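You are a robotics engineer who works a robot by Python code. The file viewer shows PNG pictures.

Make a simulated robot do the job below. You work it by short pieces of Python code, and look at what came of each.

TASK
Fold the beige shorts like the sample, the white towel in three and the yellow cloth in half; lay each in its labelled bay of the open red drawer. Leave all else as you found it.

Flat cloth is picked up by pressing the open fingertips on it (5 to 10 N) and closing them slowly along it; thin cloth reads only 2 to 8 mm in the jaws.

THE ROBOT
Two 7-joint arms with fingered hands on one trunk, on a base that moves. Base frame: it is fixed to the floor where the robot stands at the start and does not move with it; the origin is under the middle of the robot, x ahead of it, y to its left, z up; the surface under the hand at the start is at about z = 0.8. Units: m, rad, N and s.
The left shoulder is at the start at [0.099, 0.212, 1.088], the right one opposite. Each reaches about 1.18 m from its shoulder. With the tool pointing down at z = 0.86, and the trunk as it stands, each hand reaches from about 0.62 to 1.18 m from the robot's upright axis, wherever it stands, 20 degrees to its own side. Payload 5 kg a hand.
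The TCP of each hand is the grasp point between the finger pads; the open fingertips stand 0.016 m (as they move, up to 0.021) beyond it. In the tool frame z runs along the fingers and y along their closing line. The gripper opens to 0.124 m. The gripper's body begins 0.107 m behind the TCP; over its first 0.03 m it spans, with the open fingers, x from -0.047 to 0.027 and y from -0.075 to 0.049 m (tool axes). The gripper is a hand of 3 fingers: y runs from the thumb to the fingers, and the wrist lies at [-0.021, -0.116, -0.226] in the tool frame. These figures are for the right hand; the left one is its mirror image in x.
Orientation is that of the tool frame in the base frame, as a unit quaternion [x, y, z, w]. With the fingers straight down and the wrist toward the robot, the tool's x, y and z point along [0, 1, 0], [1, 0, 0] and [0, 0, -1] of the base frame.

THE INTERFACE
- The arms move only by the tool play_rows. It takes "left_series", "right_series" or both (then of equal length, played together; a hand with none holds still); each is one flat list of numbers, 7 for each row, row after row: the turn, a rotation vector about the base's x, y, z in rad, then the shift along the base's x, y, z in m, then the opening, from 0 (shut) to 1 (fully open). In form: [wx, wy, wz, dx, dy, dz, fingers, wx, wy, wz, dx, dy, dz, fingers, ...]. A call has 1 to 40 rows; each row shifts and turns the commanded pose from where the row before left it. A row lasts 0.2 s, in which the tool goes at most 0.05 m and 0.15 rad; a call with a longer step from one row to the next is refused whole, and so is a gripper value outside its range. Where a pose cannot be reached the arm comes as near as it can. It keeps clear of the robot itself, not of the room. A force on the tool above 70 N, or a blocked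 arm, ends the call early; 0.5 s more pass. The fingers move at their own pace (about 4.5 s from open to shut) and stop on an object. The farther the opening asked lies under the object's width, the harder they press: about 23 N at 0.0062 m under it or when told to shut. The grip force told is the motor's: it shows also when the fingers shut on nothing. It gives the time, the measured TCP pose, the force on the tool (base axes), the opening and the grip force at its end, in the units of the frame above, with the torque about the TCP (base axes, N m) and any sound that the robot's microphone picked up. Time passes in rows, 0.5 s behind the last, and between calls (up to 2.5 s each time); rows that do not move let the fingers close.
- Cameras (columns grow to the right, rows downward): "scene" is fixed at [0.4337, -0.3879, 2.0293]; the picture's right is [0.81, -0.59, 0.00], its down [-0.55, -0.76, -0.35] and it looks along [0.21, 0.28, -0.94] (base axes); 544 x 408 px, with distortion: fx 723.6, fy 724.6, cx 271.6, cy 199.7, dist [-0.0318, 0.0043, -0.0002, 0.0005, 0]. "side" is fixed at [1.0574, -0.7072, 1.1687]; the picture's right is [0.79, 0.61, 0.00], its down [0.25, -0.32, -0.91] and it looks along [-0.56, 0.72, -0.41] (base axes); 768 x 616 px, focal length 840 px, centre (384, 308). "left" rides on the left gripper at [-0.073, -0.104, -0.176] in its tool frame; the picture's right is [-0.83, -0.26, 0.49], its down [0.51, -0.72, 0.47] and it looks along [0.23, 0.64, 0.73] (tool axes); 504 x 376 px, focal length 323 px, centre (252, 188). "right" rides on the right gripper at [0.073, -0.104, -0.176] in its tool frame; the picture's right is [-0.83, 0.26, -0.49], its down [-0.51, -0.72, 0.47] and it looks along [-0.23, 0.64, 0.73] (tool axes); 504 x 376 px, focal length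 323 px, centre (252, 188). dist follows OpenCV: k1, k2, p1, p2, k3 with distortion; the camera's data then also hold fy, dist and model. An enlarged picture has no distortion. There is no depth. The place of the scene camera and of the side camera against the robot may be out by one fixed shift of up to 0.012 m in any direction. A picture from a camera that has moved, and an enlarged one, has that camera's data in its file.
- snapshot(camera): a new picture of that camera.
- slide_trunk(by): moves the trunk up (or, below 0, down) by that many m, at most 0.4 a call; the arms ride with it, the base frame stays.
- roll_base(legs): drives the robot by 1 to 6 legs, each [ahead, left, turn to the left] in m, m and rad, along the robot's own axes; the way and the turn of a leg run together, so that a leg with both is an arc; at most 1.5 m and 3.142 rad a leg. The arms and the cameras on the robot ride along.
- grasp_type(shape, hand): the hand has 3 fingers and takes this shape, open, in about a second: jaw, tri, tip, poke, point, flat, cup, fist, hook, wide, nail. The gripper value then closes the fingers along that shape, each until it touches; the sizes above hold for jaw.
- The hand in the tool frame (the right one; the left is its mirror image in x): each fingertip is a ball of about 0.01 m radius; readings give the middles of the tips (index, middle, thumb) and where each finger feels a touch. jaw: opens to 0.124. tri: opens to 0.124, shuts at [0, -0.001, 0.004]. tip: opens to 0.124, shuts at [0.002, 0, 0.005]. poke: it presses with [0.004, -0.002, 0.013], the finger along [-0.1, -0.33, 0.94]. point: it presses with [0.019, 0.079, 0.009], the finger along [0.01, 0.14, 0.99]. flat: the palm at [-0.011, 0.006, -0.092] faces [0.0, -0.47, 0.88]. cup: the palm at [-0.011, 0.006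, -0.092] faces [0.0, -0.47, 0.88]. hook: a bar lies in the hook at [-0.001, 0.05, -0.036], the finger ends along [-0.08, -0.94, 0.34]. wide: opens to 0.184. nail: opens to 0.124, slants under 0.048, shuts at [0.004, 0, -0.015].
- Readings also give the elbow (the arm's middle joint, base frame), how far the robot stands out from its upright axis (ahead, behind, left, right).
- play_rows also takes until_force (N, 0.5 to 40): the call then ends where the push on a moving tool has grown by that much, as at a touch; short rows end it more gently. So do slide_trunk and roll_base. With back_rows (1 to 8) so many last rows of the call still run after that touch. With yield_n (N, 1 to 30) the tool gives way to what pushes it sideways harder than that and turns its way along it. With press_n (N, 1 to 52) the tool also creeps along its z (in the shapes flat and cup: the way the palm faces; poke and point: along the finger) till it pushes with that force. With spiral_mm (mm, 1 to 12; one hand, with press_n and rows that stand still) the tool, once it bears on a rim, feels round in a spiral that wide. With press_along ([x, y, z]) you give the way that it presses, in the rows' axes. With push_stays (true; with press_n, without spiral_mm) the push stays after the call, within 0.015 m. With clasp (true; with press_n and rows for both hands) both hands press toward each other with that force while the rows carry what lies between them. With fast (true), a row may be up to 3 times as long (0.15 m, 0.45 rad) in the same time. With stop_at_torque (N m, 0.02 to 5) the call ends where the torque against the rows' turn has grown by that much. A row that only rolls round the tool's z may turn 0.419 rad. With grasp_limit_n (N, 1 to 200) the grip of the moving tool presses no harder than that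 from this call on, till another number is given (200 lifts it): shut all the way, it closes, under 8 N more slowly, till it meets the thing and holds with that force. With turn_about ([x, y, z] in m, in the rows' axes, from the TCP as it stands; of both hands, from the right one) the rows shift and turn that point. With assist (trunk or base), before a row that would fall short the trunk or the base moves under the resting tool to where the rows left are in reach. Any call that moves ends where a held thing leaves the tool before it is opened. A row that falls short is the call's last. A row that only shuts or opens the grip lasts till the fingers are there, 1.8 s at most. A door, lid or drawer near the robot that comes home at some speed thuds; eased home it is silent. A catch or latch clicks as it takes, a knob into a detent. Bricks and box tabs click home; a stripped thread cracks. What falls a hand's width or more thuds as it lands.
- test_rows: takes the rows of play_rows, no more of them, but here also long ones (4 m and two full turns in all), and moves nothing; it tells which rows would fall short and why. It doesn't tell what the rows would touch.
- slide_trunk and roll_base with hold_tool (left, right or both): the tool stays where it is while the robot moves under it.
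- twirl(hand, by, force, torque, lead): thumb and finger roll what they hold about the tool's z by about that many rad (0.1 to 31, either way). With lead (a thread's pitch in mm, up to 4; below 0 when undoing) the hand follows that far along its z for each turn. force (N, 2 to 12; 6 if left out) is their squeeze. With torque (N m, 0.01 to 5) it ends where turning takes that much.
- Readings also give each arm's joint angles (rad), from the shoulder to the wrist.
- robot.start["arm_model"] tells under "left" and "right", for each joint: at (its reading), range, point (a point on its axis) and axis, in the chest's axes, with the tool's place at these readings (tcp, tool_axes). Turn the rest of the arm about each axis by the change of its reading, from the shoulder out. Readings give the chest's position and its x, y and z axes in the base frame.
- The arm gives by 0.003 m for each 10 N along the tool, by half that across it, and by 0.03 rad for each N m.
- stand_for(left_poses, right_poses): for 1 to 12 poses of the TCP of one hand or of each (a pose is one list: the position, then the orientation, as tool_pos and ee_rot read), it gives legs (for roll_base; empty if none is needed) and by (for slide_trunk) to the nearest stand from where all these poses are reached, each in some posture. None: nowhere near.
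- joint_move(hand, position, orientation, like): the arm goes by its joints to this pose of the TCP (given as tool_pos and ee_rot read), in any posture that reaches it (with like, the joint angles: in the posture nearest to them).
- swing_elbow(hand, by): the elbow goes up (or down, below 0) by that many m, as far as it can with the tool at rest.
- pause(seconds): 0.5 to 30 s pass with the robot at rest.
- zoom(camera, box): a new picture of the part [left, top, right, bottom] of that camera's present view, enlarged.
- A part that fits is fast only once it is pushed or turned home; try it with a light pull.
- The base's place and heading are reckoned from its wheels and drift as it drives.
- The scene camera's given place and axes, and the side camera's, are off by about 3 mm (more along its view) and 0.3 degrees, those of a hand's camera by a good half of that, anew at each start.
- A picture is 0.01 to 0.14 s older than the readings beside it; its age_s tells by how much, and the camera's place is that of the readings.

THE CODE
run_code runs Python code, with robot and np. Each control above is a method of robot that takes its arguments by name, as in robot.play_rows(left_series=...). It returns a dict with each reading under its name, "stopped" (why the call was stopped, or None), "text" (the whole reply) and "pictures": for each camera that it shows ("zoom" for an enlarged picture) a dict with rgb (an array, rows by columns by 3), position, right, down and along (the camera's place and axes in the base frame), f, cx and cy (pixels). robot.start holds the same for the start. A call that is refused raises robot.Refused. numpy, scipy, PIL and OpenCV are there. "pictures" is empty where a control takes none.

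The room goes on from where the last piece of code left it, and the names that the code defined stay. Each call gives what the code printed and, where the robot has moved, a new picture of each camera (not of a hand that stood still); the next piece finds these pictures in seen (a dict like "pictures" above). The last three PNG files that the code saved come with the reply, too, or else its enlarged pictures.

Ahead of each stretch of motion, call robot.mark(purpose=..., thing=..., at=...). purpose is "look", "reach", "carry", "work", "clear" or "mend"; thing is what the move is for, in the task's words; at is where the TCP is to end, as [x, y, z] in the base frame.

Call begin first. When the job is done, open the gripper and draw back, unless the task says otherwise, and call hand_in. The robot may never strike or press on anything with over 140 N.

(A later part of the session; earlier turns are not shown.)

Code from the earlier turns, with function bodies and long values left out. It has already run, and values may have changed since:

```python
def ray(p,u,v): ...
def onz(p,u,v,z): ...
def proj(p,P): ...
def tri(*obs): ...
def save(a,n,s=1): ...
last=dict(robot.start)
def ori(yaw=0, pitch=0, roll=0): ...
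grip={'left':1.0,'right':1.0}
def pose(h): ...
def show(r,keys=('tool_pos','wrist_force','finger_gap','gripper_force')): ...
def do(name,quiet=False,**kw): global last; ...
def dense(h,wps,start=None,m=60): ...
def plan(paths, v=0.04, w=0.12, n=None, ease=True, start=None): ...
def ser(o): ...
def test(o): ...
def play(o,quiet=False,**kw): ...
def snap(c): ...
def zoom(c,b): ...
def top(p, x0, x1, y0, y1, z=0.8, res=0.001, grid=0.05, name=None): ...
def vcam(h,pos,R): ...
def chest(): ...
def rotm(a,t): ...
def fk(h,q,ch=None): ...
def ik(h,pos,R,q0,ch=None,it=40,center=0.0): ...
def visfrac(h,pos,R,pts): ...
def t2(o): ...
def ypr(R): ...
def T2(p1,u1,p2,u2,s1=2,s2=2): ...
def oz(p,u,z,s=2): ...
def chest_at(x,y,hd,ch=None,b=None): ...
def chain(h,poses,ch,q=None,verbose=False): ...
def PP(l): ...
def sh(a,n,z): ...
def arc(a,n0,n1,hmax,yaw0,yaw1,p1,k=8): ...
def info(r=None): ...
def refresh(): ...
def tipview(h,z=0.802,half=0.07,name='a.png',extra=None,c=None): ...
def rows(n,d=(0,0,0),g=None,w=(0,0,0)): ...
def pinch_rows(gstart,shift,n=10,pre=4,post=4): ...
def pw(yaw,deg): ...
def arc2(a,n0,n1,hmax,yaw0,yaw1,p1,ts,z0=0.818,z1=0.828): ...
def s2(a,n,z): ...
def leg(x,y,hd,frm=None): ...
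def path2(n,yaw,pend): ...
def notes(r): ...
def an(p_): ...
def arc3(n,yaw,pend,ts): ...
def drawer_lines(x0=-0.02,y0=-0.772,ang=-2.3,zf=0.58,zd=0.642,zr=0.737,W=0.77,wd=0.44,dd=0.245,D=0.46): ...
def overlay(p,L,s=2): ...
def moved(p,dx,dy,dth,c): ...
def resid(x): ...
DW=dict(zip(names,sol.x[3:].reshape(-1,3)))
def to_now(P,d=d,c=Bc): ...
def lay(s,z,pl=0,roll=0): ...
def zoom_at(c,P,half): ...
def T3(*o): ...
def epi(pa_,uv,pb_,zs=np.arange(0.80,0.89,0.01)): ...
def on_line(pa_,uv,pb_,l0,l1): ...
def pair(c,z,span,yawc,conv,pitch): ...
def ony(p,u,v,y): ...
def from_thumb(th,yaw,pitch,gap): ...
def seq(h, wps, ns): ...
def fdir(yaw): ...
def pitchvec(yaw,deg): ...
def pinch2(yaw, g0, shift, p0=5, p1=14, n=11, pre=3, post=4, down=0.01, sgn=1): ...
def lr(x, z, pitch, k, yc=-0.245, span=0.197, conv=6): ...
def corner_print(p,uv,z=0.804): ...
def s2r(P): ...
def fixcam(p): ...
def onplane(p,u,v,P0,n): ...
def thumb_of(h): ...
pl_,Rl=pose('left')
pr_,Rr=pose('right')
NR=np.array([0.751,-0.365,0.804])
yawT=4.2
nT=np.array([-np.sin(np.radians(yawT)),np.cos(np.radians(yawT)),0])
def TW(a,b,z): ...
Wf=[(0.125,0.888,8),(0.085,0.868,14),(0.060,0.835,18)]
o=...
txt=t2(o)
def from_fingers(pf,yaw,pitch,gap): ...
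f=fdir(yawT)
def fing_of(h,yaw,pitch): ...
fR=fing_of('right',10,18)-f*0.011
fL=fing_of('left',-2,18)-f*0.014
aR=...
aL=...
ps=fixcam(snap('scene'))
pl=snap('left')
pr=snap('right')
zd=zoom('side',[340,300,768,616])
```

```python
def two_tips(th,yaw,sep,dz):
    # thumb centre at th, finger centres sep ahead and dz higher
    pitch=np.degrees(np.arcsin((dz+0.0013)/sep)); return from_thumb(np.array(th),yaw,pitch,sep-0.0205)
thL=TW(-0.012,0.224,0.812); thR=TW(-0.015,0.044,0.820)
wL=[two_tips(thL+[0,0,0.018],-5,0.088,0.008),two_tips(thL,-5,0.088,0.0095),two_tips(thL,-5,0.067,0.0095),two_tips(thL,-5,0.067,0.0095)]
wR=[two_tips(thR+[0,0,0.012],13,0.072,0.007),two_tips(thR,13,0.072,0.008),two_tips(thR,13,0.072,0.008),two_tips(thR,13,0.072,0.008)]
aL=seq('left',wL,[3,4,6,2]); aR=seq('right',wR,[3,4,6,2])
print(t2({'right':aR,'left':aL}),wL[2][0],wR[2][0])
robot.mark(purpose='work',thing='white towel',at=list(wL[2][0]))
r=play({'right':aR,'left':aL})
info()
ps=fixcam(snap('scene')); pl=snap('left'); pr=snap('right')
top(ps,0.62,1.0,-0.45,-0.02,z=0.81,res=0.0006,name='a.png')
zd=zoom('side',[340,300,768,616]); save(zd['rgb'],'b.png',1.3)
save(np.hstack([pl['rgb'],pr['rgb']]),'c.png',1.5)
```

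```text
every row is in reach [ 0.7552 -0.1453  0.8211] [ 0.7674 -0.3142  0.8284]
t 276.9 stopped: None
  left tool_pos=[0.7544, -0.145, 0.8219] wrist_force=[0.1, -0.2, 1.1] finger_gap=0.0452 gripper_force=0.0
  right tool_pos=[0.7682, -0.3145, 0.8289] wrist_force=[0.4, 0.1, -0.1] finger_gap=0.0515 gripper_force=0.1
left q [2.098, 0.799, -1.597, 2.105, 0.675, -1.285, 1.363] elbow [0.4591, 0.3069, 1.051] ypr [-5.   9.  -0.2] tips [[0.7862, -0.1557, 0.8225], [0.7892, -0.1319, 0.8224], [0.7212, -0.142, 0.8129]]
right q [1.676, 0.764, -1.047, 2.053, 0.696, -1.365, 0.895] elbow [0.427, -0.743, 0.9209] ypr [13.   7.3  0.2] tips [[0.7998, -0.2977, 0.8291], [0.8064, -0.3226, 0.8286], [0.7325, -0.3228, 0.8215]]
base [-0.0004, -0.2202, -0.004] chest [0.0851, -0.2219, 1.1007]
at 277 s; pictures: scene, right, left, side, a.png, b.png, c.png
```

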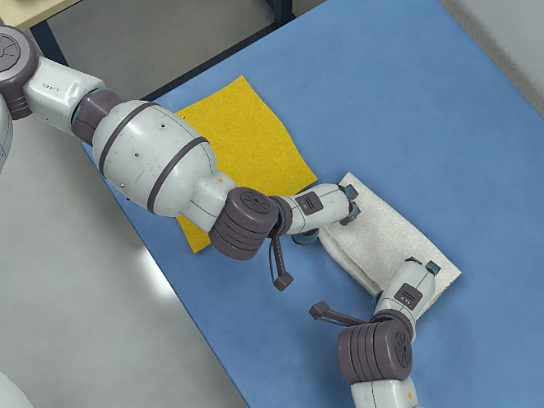

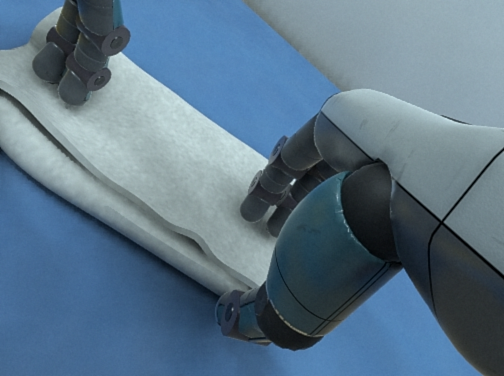

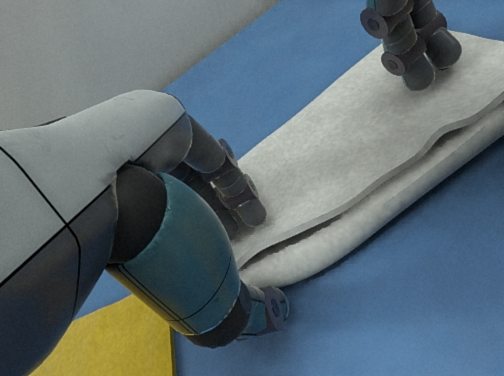

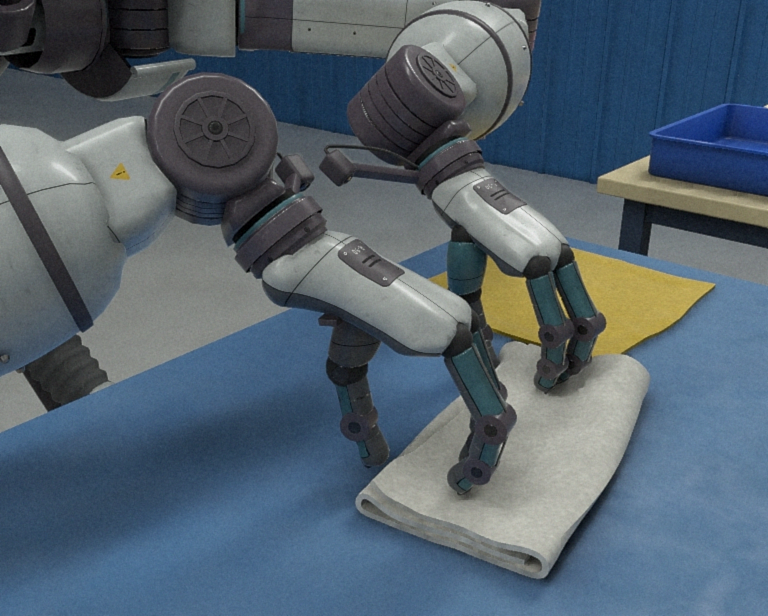

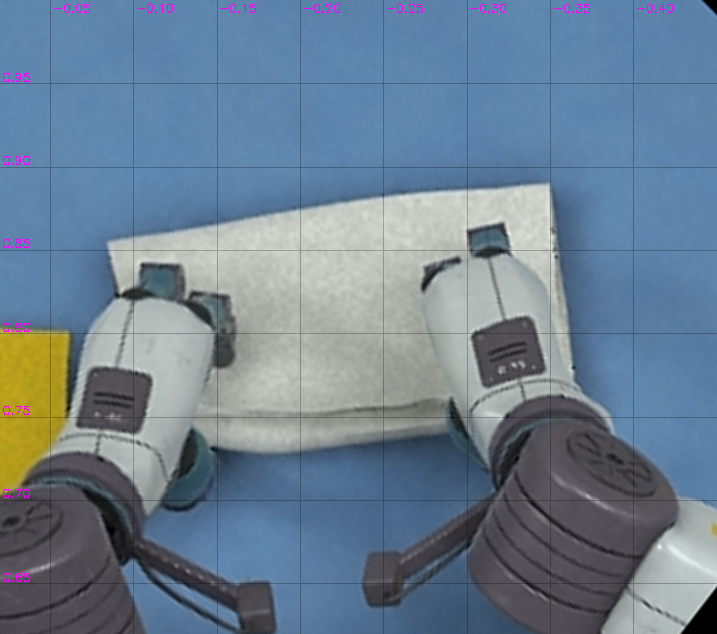

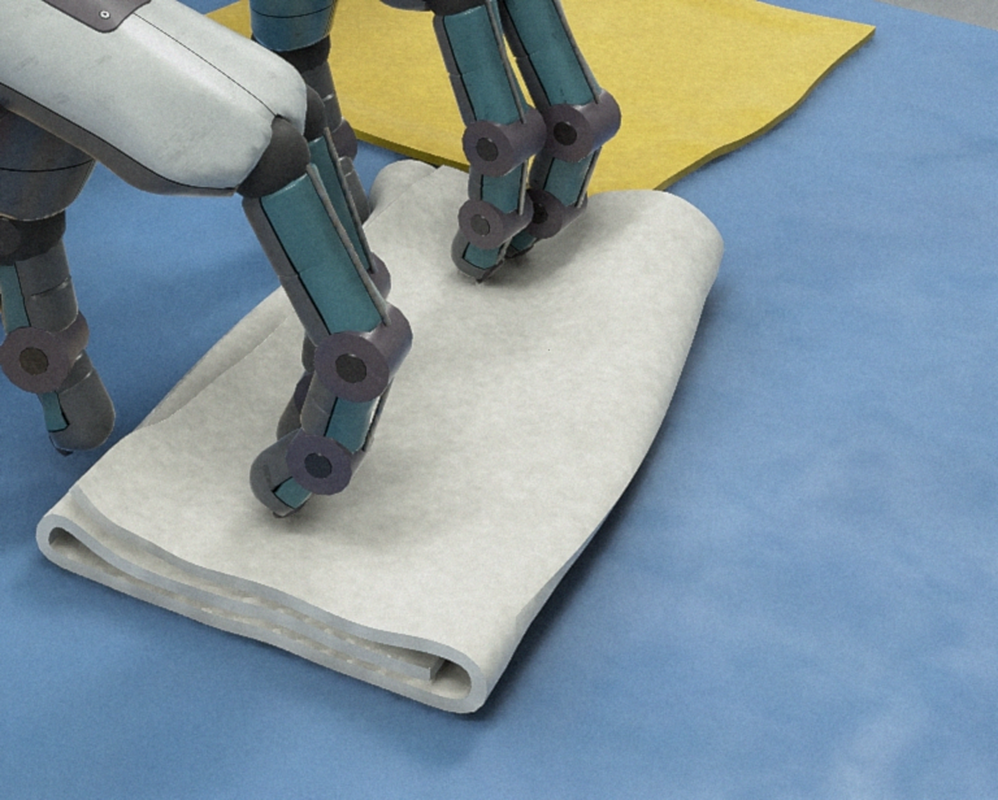

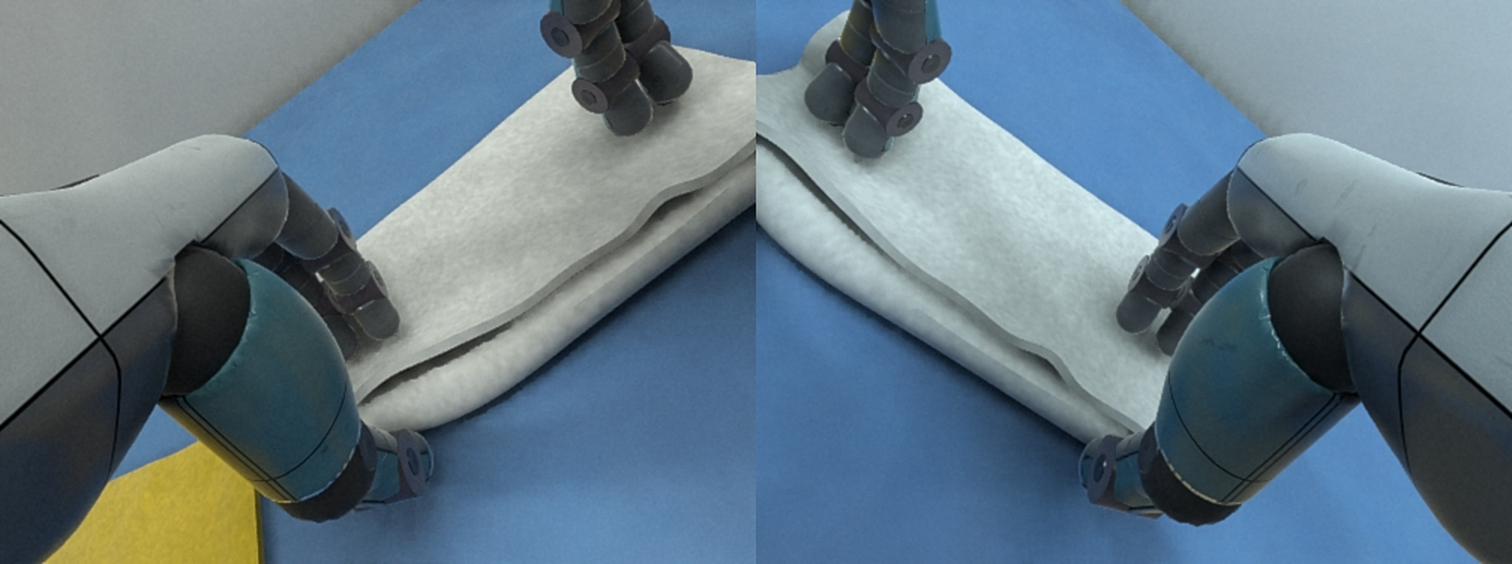

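```python
thL=np.array([0.7212,-0.142,0.8135]); thR=TW(-0.015,0.044,0.814)
wL=[two_tips(thL+[0,0,0.002],-5,0.064,0.018),two_tips(thL+[0,0,0.002],-5,0.053,0.017),two_tips(thL+[0,0,0.002],-5,0.053,0.012)]
wR=[two_tips(thR+[0,0,0.003],13,0.074,0.010)]*3
aL=seq('left',wL,[2,3,2]); aR=seq('right',wR,[2,3,2])
print(ypr(wL[-1][1]),ypr(wR[-1][1]),wL[-1][0],wR[-1][0])
robot.mark(purpose='reach',thing='white towel',at=[0.772,-0.313,0.818])
r=play({'right':aR,'left':aL},quiet=True)
gL,gR=grip['left'],grip['right']
aR=pinch2(13,gR,fdir(13)*0.006,p0=8.8,p1=16,down=0.004); aL=pinch2(-5,gL,fdir(-5)*0.006,p0=14.5,p1=16,down=0.003)
print(t2({'right':aR,'left':aL}))
r=play({'right':aR,'left':aL},press_n=9)
info()
ps=fixcam(snap('scene')); pl=snap('left'); pr=snap('right')
top(ps,0.62,1.0,-0.45,-0.02,z=0.81,res=0.0006,name='a.png')
zd=zoom('side',[300,300,728,616]); save(zd['rgb'],'b.png',1.3)
save(np.hstack([pl['rgb'],pr['rgb']]),'c.png',1.5)
```

```text
[-5.     14.5333 -0.    ] [13.      8.7836  0.    ] [ 0.7461 -0.1442  0.8258] [ 0.7681 -0.3141  0.8263]
every row is in reach
t 282.9 stopped: None
  left tool_pos=[0.7525, -0.145, 0.818] wrist_force=[-1.7, 0.0, 8.7] finger_gap=0.0133 gripper_force=23.3
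  right tool_pos=[0.7736, -0.3121, 0.8174] wrist_force=[-1.6, -0.3, 9.3] finger_gap=0.0169 gripper_force=22.6
left q [2.056, 0.815, -1.618, 2.157, 0.483, -1.281, 1.438] elbow [0.4522, 0.3131, 1.038] ypr [-5.2 16.4  0.1] tips [[0.767, -0.1549, 0.8187], [0.7686, -0.1325, 0.8184], [0.7426, -0.1459, 0.8145]]
right q [1.588, 0.791, -1.045, 2.1, 0.496, -1.244, 0.951] elbow [0.4042, -0.7519, 0.8989] ypr [13.1 16.5  0.2] tips [[0.7886, -0.3011, 0.8181], [0.7946, -0.3237, 0.8175], [0.7628, -0.3123, 0.8131]]
base [-0.0004, -0.2202, -0.004] chest [0.0825, -0.2217, 1.102]
at 283 s; pictures: scene, right, left, side, a.png, b.png, c.png
```

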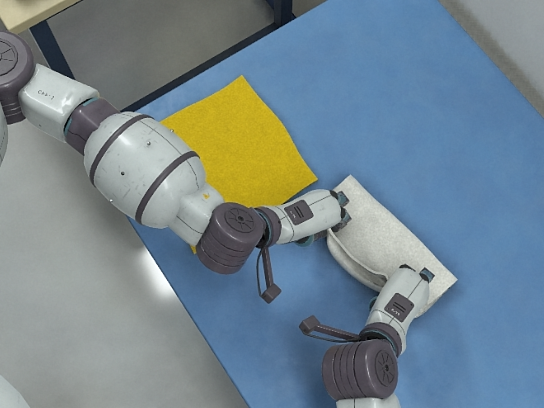

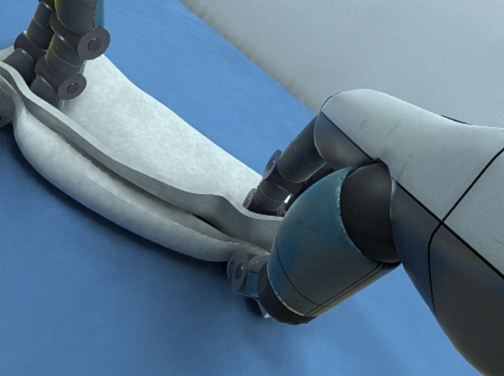

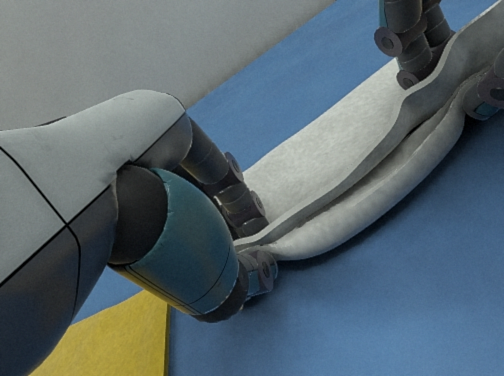

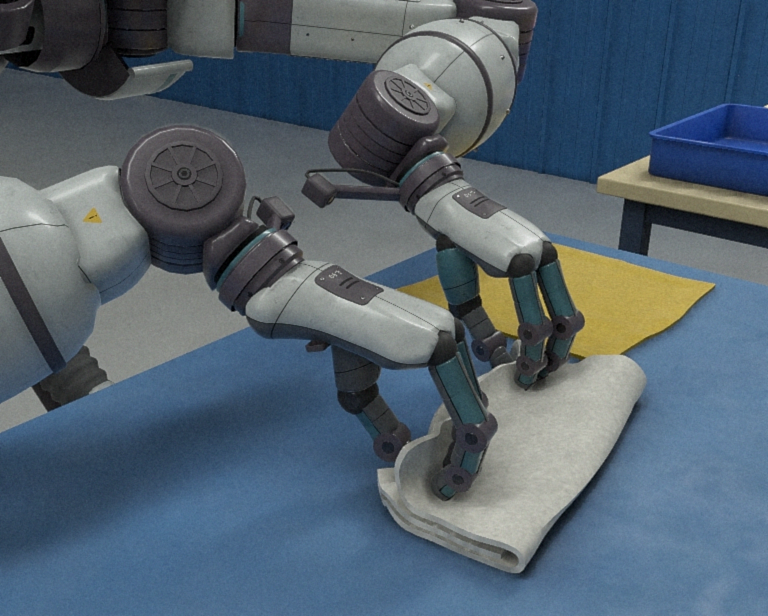

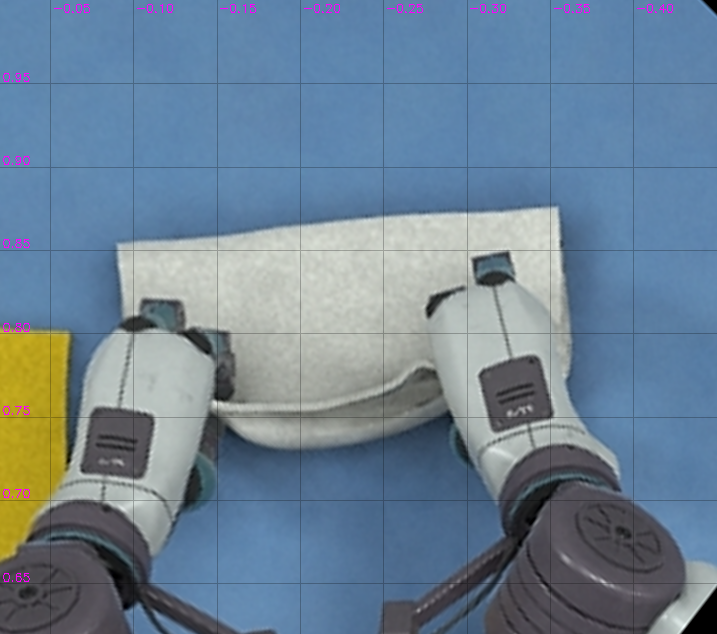

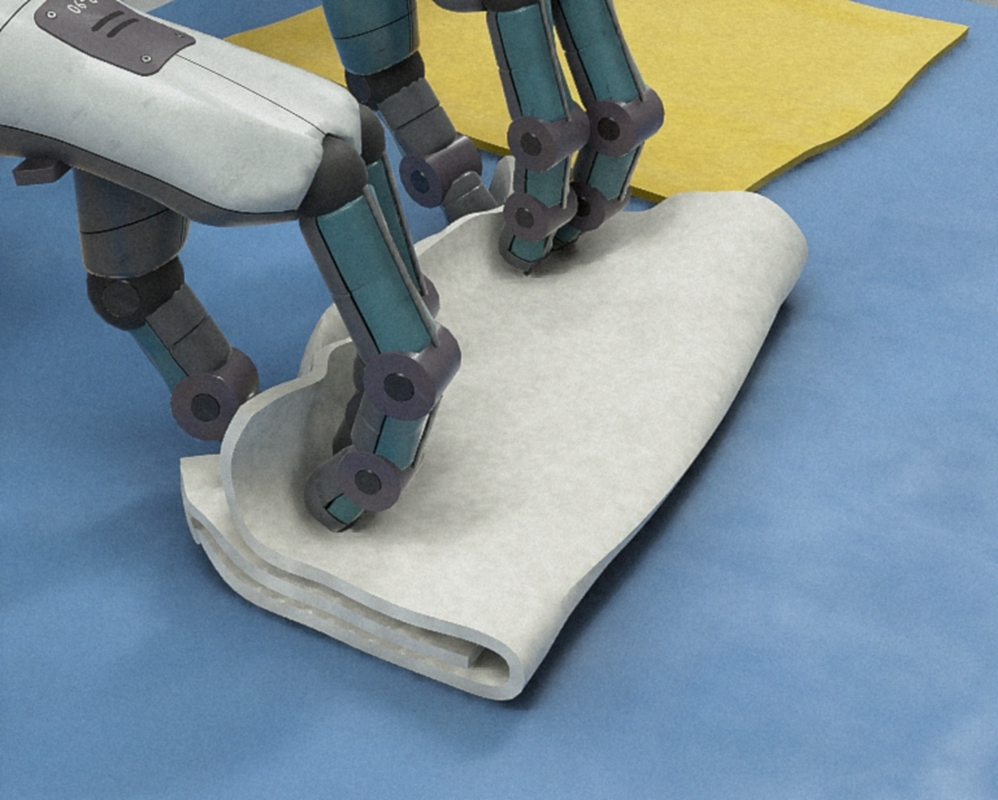

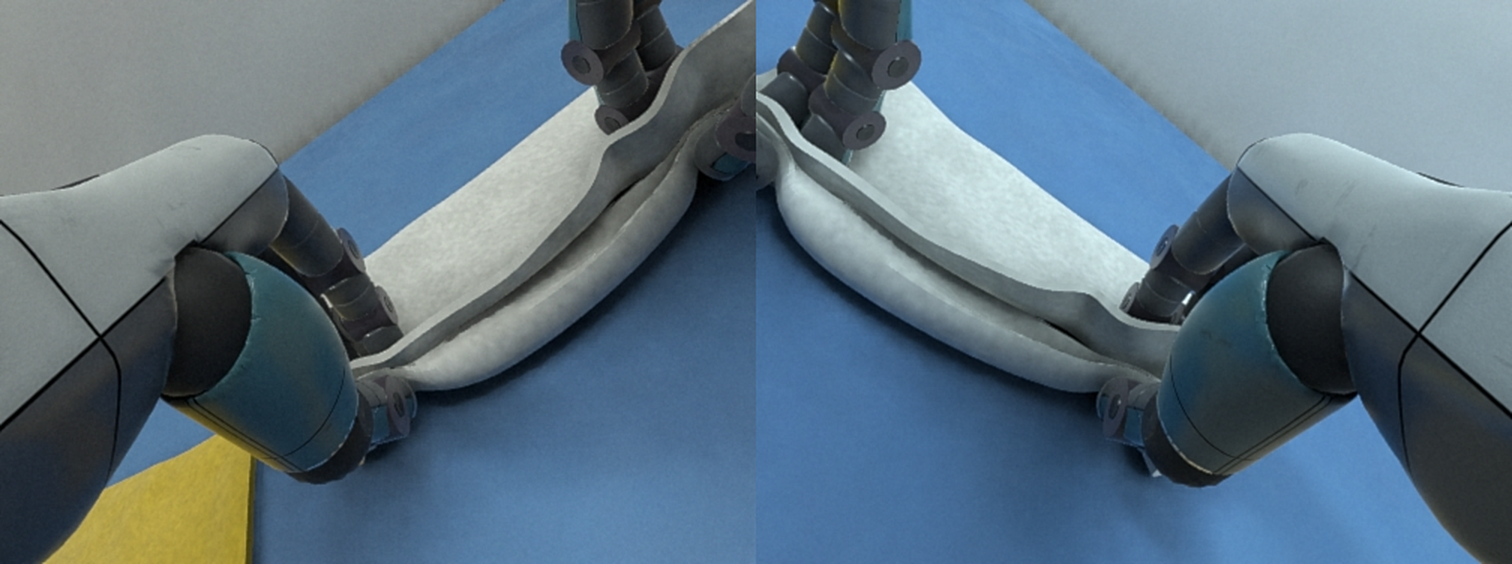

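```python
pl_,Rl=pose('left'); pr_,Rr=pose('right')
l1,r1=pair((0.785,-0.232),0.885,0.171,4,9,14)
l2,r2=pair((0.79,-0.235),0.97,0.172,0,9,14)
o=plan({'left':[l1,l2],'right':[r1,r2]},v=0.02)
print(len(o['left']),t2(o))
robot.mark(purpose='carry',thing='white towel',at=list(r2[0]))
r=play(o)
info()
pl=snap('left'); pr=snap('right')
zd=zoom_at('side',[0.79,-0.22,0.93],0.11); save(zd['rgb'],'b.png',1.3)
save(np.hstack([pl['rgb'],pr['rgb']]),'c.png',1.5)
```

```text
10 every row is in reach
t 285.5 stopped: None
  left tool_pos=[0.7917, -0.1487, 0.9647] wrist_force=[0.6, -2.5, 0.1] finger_gap=0.0127 gripper_force=22.9
  right tool_pos=[0.791, -0.3212, 0.9644] wrist_force=[0.3, 2.2, -0.6] finger_gap=0.0144 gripper_force=22.9
left q [2.264, 0.792, -1.499, 2.042, 0.86, -1.272, 1.194] elbow [0.4621, 0.305, 1.117] ypr [-8.8 13.5  0.1] tips [[0.8054, -0.1594, 0.9641], [0.8093, -0.1365, 0.9648], [0.7826, -0.1495, 0.9612]]
right q [1.819, 0.728, -0.951, 2.054, 0.73, -1.501, 0.909] elbow [0.4571, -0.7312, 0.97] ypr [ 9.  13.7 -0.3] tips [[0.8063, -0.3106, 0.965], [0.8088, -0.3343, 0.9639], [0.7802, -0.3219, 0.9609]]
base [-0.0004, -0.2202, -0.004] chest [0.0845, -0.2218, 1.1021]
at 286 s; pictures: scene, right, left, side, b.png, c.png
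```

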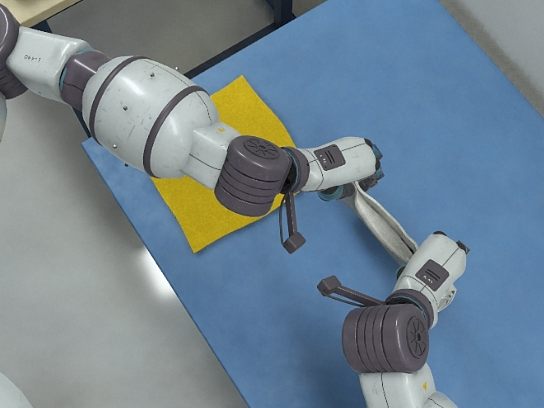

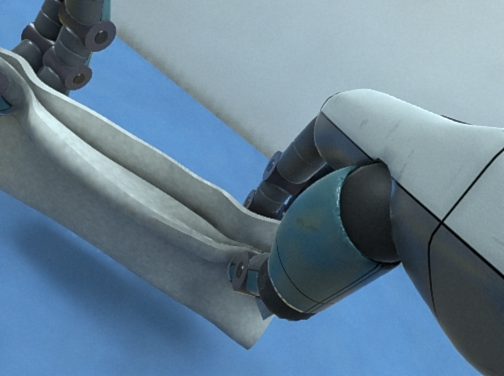

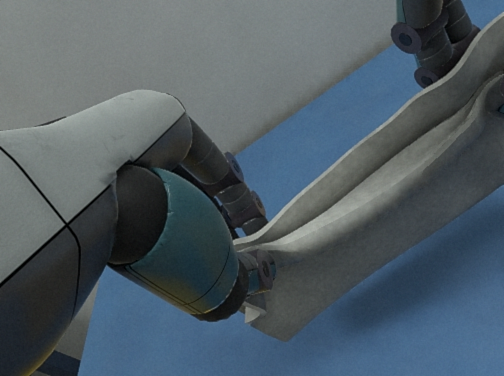

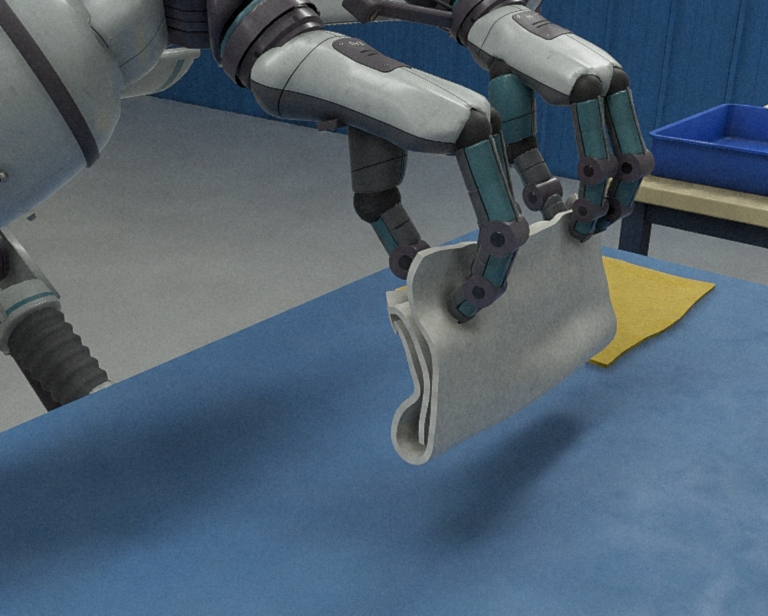

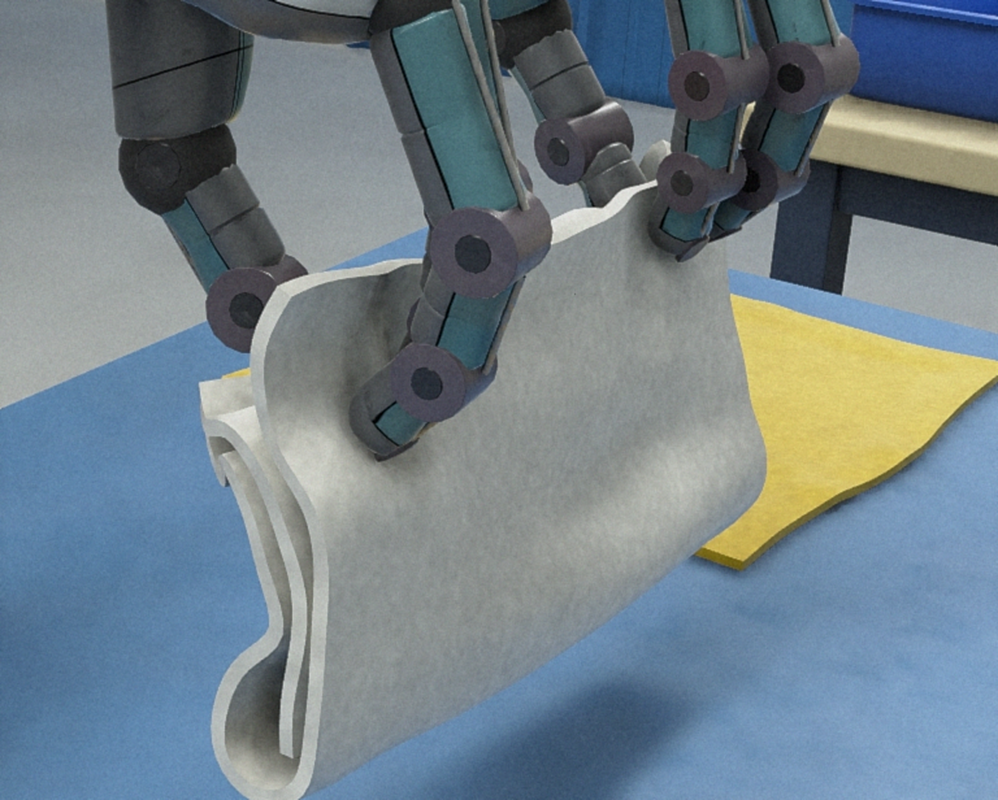

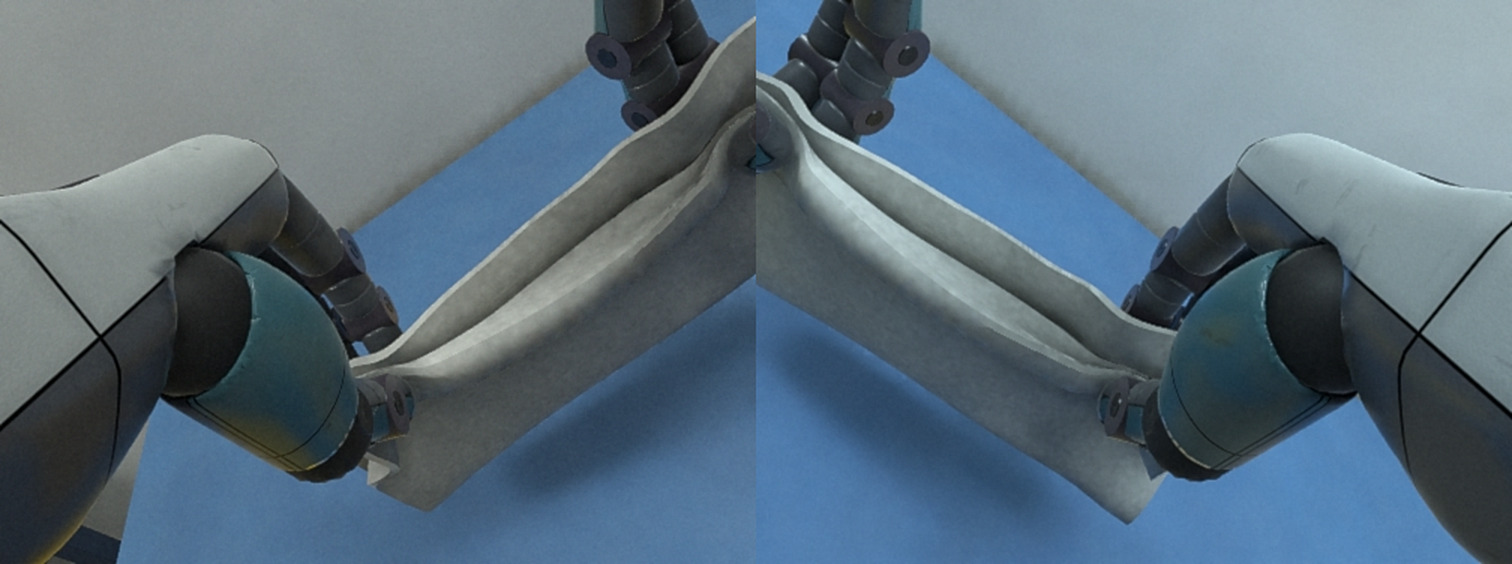

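```python
robot.mark(purpose='carry',thing='white towel',at=[0.26,-1.47,0.97])
r=play({'left':rows(1,(0,-0.0017,0.004),0.0),'right':rows(1,(0,0.0017,0.004),0.0)},quiet=True)
L1=leg(-0.46,-0.42,-1); L2=leg(-0.53,-1.32,-3.5,frm=(-0.46,-0.42,-1)); print(L1,L2)
r=do('roll_base',legs=[L1,L2])
info()
pl=snap('left'); pr=snap('right')
save(pl['rgb'],'a.png',2); save(pr['rgb'],'b.png',2)
print({k:np.round(v,3).tolist() for k,v in DW.items()})
```

```text
[-0.4574338660619135, -0.20471992145266163, -0.013453292519943295] [-0.03461494420370422, -0.9021258813652402, -0.043633231299858244]
t 298.0 stopped: None
  left tool_pos=[0.2754, -1.2936, 0.9687] wrist_force=[0.3, -0.8, 0.2] finger_gap=0.0125 gripper_force=23.2
  right tool_pos=[0.2623, -1.4629, 0.9687] wrist_force=[0.1, 0.4, -0.3] finger_gap=0.0095 gripper_force=22.9
left q [2.267, 0.789, -1.496, 2.039, 0.866, -1.278, 1.192] elbow [-0.0197, -0.8179, 1.1182] ypr [-13.   13.5  -0. ] tips [[0.2883, -1.3053, 0.9681], [0.2938, -1.2827, 0.9688], [0.2663, -1.2938, 0.9652]]
right q [1.826, 0.723, -0.949, 2.051, 0.733, -1.508, 0.908] elbow [-0.0978, -1.8469, 0.9722] ypr [ 4.8 13.6 -0.3] tips [[0.2769, -1.4542, 0.9671], [0.278, -1.4777, 0.9671], [0.2508, -1.4632, 0.9639]]
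base [-0.5181, -1.3085, -0.073] chest [-0.4358, -1.3139, 1.1024]
{'floorFR': [-0.04, -1.513, 0.594], 'rimFR': [-0.043, -1.526, 0.74], 'panelR': [-0.058, -1.533, 0.756], 'divF': [-0.029, -1.203, 0.646], 'divFfloor': [-0.027, -1.198, 0.594], 'cloth1': [0.113, -1.46, 0.594], 'crossR': [0.194, -1.531, 0.645], 'rimFL': [-0.011, -0.765, 0.74], 'shorts1': [0.279, -1.085, 0.594], 'shorts2': [0.223, -1.082, 0.594], 'towel1': [0.329, -1.465, 0.594], 'towel2': [0.274, -1.462, 0.594], 'junction': [0.208, -1.217, 0.645]}
at 298 s; pictures: scene, right, left, side, a.png, b.png
```

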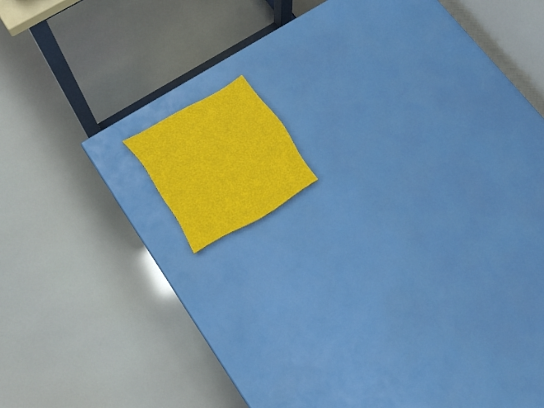

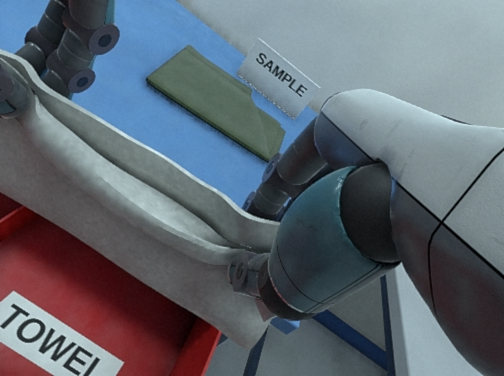

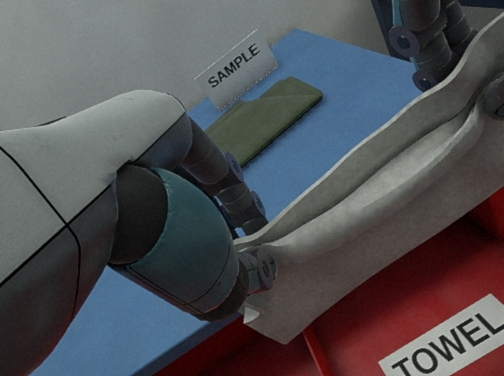

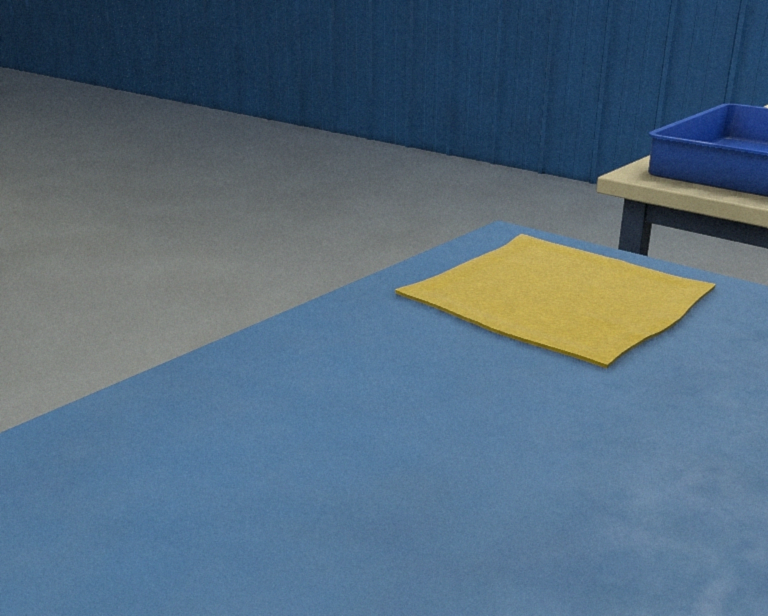

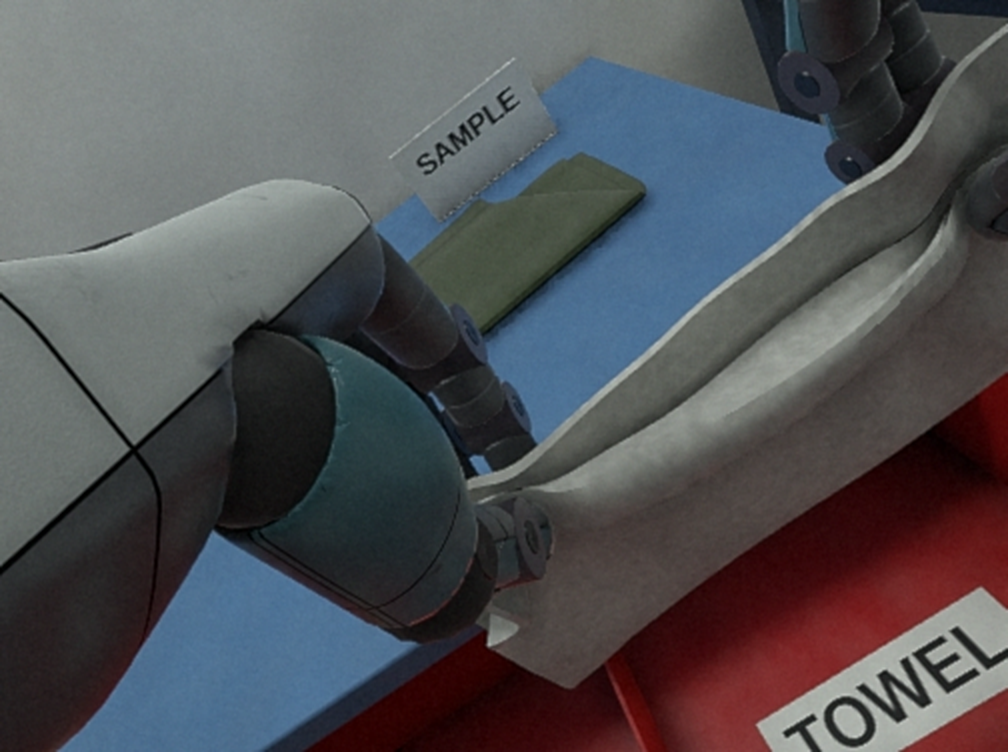

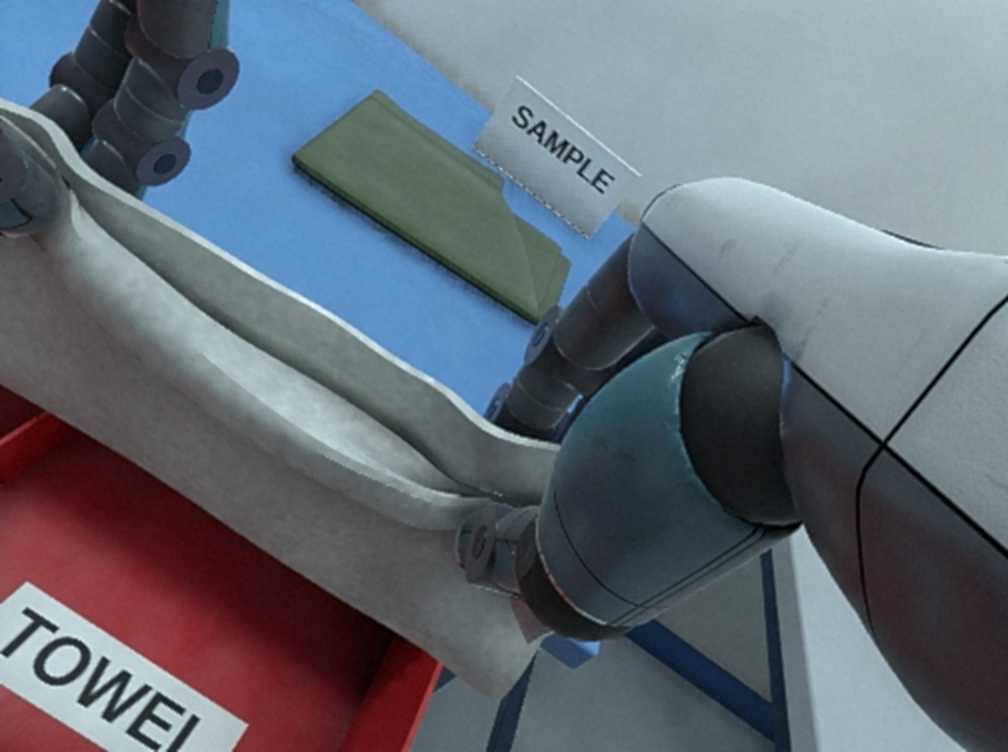

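```python
print('label far-left',T3((pl,757,722),(pr,26,582)),'far-right',T3((pl,981,587),(pr,247,726)))
print('on floor',oz(pl,(757,722),0.595),oz(pr,(26,582),0.595),oz(pl,(981,587),0.595),oz(pr,(247,726),0.595))
print('right rim inner',[oz(pr,u,0.74).round(3) for u in [(432,662),(398,750)]],'outer',[oz(pr,u,0.74).round(3) for u in [(442,667),(408,750)]])
print('right floor line',[oz(pr,u,0.595).round(3) for u in [(392,640),(338,750)]])
print('divider top (left cam)',[oz(pl,u,0.645).round(3) for u in [(610,668),(650,750),(622,660),(668,750)]])
print('divider top (right cam)',[oz(pr,u,0.645).round(3) for u in [(0,440),(45,412)]])
print('table edge',[oz(pl,u,0.8).round(3) for u in [(265,750),(400,658)]],'corner',oz(pr,(575,655),0.8).round(3))
print('back wall/floor corner',oz(pl,(925,432),0.595).round(3))
print(last['trunk travel left (down, up)'])
```

```text
label far-left (array([ 0.3108, -1.2985,  0.6489]), array([0.0008, 0.0008])) far-right (array([ 0.3017, -1.4645,  0.6349]), array([0.0004, 0.0004]))
on floor [ 0.3336 -1.2947  0.595 ] [ 0.3324 -1.2866  0.595 ] [ 0.3163 -1.4754  0.595 ] [ 0.3177 -1.4697  0.595 ]
right rim inner [array([ 0.344, -1.537,  0.74 ]), array([ 0.287, -1.534,  0.74 ])] outer [array([ 0.345, -1.545,  0.74 ]), array([ 0.289, -1.54 ,  0.74 ])]
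right floor line [array([ 0.432, -1.547,  0.595]), array([ 0.332, -1.539,  0.595])]
divider top (left cam) [array([ 0.406, -1.229,  0.645]), array([ 0.34 , -1.226,  0.645]), array([ 0.405, -1.241,  0.645]), array([ 0.333, -1.237,  0.645])]
divider top (right cam) [array([ 0.384, -1.216,  0.645]), array([ 0.42 , -1.22 ,  0.645])]
table edge [array([ 0.417, -1.028,  0.8  ]), array([ 0.407, -1.144,  0.8  ])] corner [ 0.36  -1.606  0.8  ]
back wall/floor corner [ 0.431 -1.549  0.595]
[-0.279, 0.284]
at 298 s; pictures: none, as the robot has not moved
```

```python
OB=np.array([0.194,-1.372,0]); yawB=-4.0
def BP(u,z,pitch,span=0.169,conv=9,v=0.0):
    c=OB+u*fdir(yawB)+v*fdir(yawB+90); return pair(c,z,span,yawB,conv,pitch)
Wd=[BP(0.12,0.85,22),BP(0.15,0.74,28),BP(0.15,0.70,28),BP(0.115,0.66,18),BP(0.078,0.628,6)]
o=plan({'left':[w[0] for w in Wd],'right':[w[1] for w in Wd]},v=0.03)
r=robot.test_rows(**ser(o)); print(r['text'])
```

```text
every row is in reach
left fingertips at the last pose, as now bent (base frame): [[0.291, -1.305, 0.626], [0.295, -1.282, 0.626], [0.269, -1.293, 0.626]]
right fingertips at the last pose, as now bent (base frame): [[0.28, -1.453, 0.625], [0.282, -1.477, 0.625], [0.255, -1.462, 0.625]]
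at 298 s; pictures: scene, side
```

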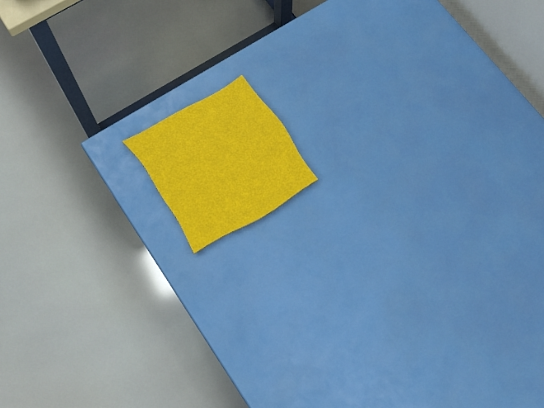

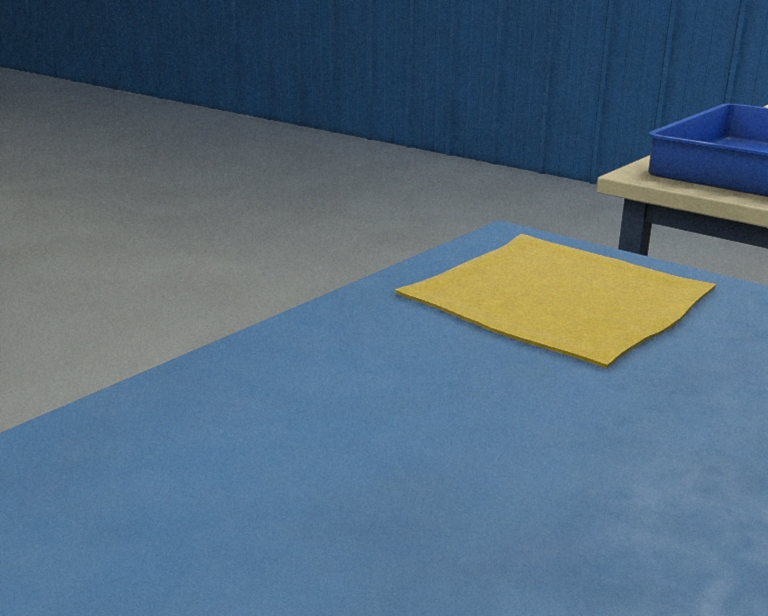

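```python
def segdist(a,b,c,d,n=25):
    A=a+(b-a)*np.linspace(0,1,n)[:,None]; C=c+(d-c)*np.linspace(0,1,60)[:,None]
    return np.linalg.norm(A[:,None]-C[None],axis=2).min(1)
def B3(u,v,z): return OB+u*fdir(yawB)+v*fdir(yawB+90)+[0,0,z]
EDG={'rimR':(B3(-0.25,-0.16,0.74),B3(0.25,-0.16,0.74)),'panel':(B3(-0.245,-0.17,0.756),B3(-0.245,0.62,0.756)),'table':(B3(0.19,-0.23,0.8),B3(0.19,0.6,0.8))}
def armcheck(W):
    for i,h in enumerate(('left','right')):
        q=np.array(last[h+'_joint angles'])
        for w in W:
            q,e,m,pt=ik(h,w[i][0],w[i][1],q,center=0.0,it=60)
            el,wr=pt[3],pt[5]
            print(h,np.round(w[i][0],2),'q',q.round(2),'elbow',el.round(2),'wrist',wr.round(2),{k:(round(float(segdist(el,wr,*s)[8:18].min()),3),round(float(segdist(el,wr,*s).min()),3)) for k,s in EDG.items()})
armcheck(Wd)
```

```text
left [ 0.32 -1.3   0.85] q [ 2.08  0.78 -1.59  1.99  0.46 -1.11  1.34] elbow [-0.02 -0.82  1.05] wrist [ 0.14 -1.23  1.02] {'rimR': (0.501, 0.404), 'panel': (0.285, 0.285), 'table': (0.383, 0.335)}
left [ 0.35 -1.3   0.74] q [ 1.89  0.74 -1.63  1.87  0.11 -0.98  1.5 ] elbow [-0.02 -0.83  0.97] wrist [ 0.15 -1.23  0.88] {'rimR': (0.444, 0.331), 'panel': (0.196, 0.196), 'table': (0.321, 0.257)}
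left [ 0.35 -1.3   0.7 ] q [ 1.84  0.73 -1.64  1.82  0.04 -0.96  1.54] elbow [-0.03 -0.84  0.95] wrist [ 0.15 -1.23  0.84] {'rimR': (0.43, 0.316), 'panel': (0.169, 0.169), 'table': (0.312, 0.246)}
left [ 0.31 -1.3   0.66] q [ 1.86  0.72 -1.68  1.83  0.23 -0.98  1.46] elbow [-0.02 -0.84  0.96] wrist [ 0.14 -1.23  0.84] {'rimR': (0.426, 0.31), 'panel': (0.168, 0.168), 'table': (0.315, 0.252)}
left [ 0.28 -1.29  0.63] q [ 1.9   0.7  -1.73  1.82  0.49 -1.01  1.36] elbow [-0.02 -0.85  0.97] wrist [ 0.15 -1.24  0.84] {'rimR': (0.421, 0.304), 'panel': (0.176, 0.176), 'table': (0.311, 0.249)}
right [ 0.31 -1.46  0.85] q [ 1.63  0.74 -1.02  2.    0.41 -1.22  0.97] elbow [-0.13 -1.85  0.9 ] wrist [ 0.12 -1.5   1.02] {'rimR': (0.256, 0.256), 'panel': (0.257, 0.257), 'table': (0.371, 0.335)}
right [ 0.34 -1.47  0.74] q [ 1.46  0.71 -1.06  1.87  0.12 -0.98  1.07] elbow [-0.16 -1.84  0.85] wrist [ 0.13 -1.51  0.88] {'rimR': (0.156, 0.142), 'panel': (0.176, 0.176), 'table': (0.329, 0.257)}
right [ 0.34 -1.47  0.7 ] q [ 1.41  0.7  -1.08  1.83  0.06 -0.93  1.1 ] elbow [-0.17 -1.83  0.83] wrist [ 0.13 -1.51  0.84] {'rimR': (0.127, 0.104), 'panel': (0.154, 0.154), 'table': (0.326, 0.246)}
right [ 0.3  -1.46  0.66] q [ 1.43  0.71 -1.12  1.84  0.22 -1.02  1.04] elbow [-0.17 -1.83  0.83] wrist [ 0.13 -1.5   0.84] {'rimR': (0.124, 0.098), 'panel': (0.149, 0.149), 'table': (0.33, 0.252)}
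right [ 0.27 -1.46  0.63] q [ 1.46  0.7  -1.16  1.83  0.43 -1.13  0.97] elbow [-0.16 -1.83  0.84] wrist [ 0.13 -1.5   0.84] {'rimR': (0.123, 0.1), 'panel': (0.152, 0.152), 'table': (0.326, 0.249)}
at 298 s; pictures: none, as the robot has not moved
```

```python
def BP(u,z,pitch,span=0.169,cl=12,cr=6,v=0.005):
    c=OB+u*fdir(yawB)+v*fdir(yawB+90)+[0,0,z]; l=fdir(yawB+90)*span/2
    return (c+l,ori(yawB-cl,pitch),0),(c-l,ori(yawB+cr,pitch),0)
W1=[BP(0.11,0.86,22),BP(0.145,0.735,28)]
o=plan({'left':[w[0] for w in W1],'right':[w[1] for w in W1]},v=0.028)
print(len(o['left']),t2(o))
robot.mark(purpose='carry',thing='white towel',at=list(W1[-1][1][0]))
r=play(o)
info()
pl=snap('left'); pr=snap('right')
save(pl['rgb'],'a.png',2); save(pr['rgb'],'b.png',2)
```

```text
11 every row is in reach
t 301.6 stopped: None
  left tool_pos=[0.3451, -1.2937, 0.7345] wrist_force=[0.6, -0.7, 0.3] finger_gap=0.0101 gripper_force=23.1
  right tool_pos=[0.3334, -1.4619, 0.7354] wrist_force=[0.2, 0.4, -0.3] finger_gap=0.0095 gripper_force=22.9
left q [1.854, 0.771, -1.59, 1.871, 0.105, -0.915, 1.45] elbow [-0.036, -0.823, 0.9661] ypr [-16.   28.   -0.1] tips [[0.3576, -1.3058, 0.7377], [0.3635, -1.2825, 0.7373], [0.3385, -1.2937, 0.7304]]
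right q [1.468, 0.695, -1.093, 1.881, 0.075, -1.045, 1.131] elbow [-0.1571, -1.8298, 0.8449] ypr [ 2.  27.9  0.1] tips [[0.3485, -1.4531, 0.7384], [0.3483, -1.4775, 0.7373], [0.3238, -1.4609, 0.7289]]
base [-0.5181, -1.3087, -0.073] chest [-0.4356, -1.3145, 1.1027]
at 302 s; pictures: scene, right, left, side, a.png, b.png
```

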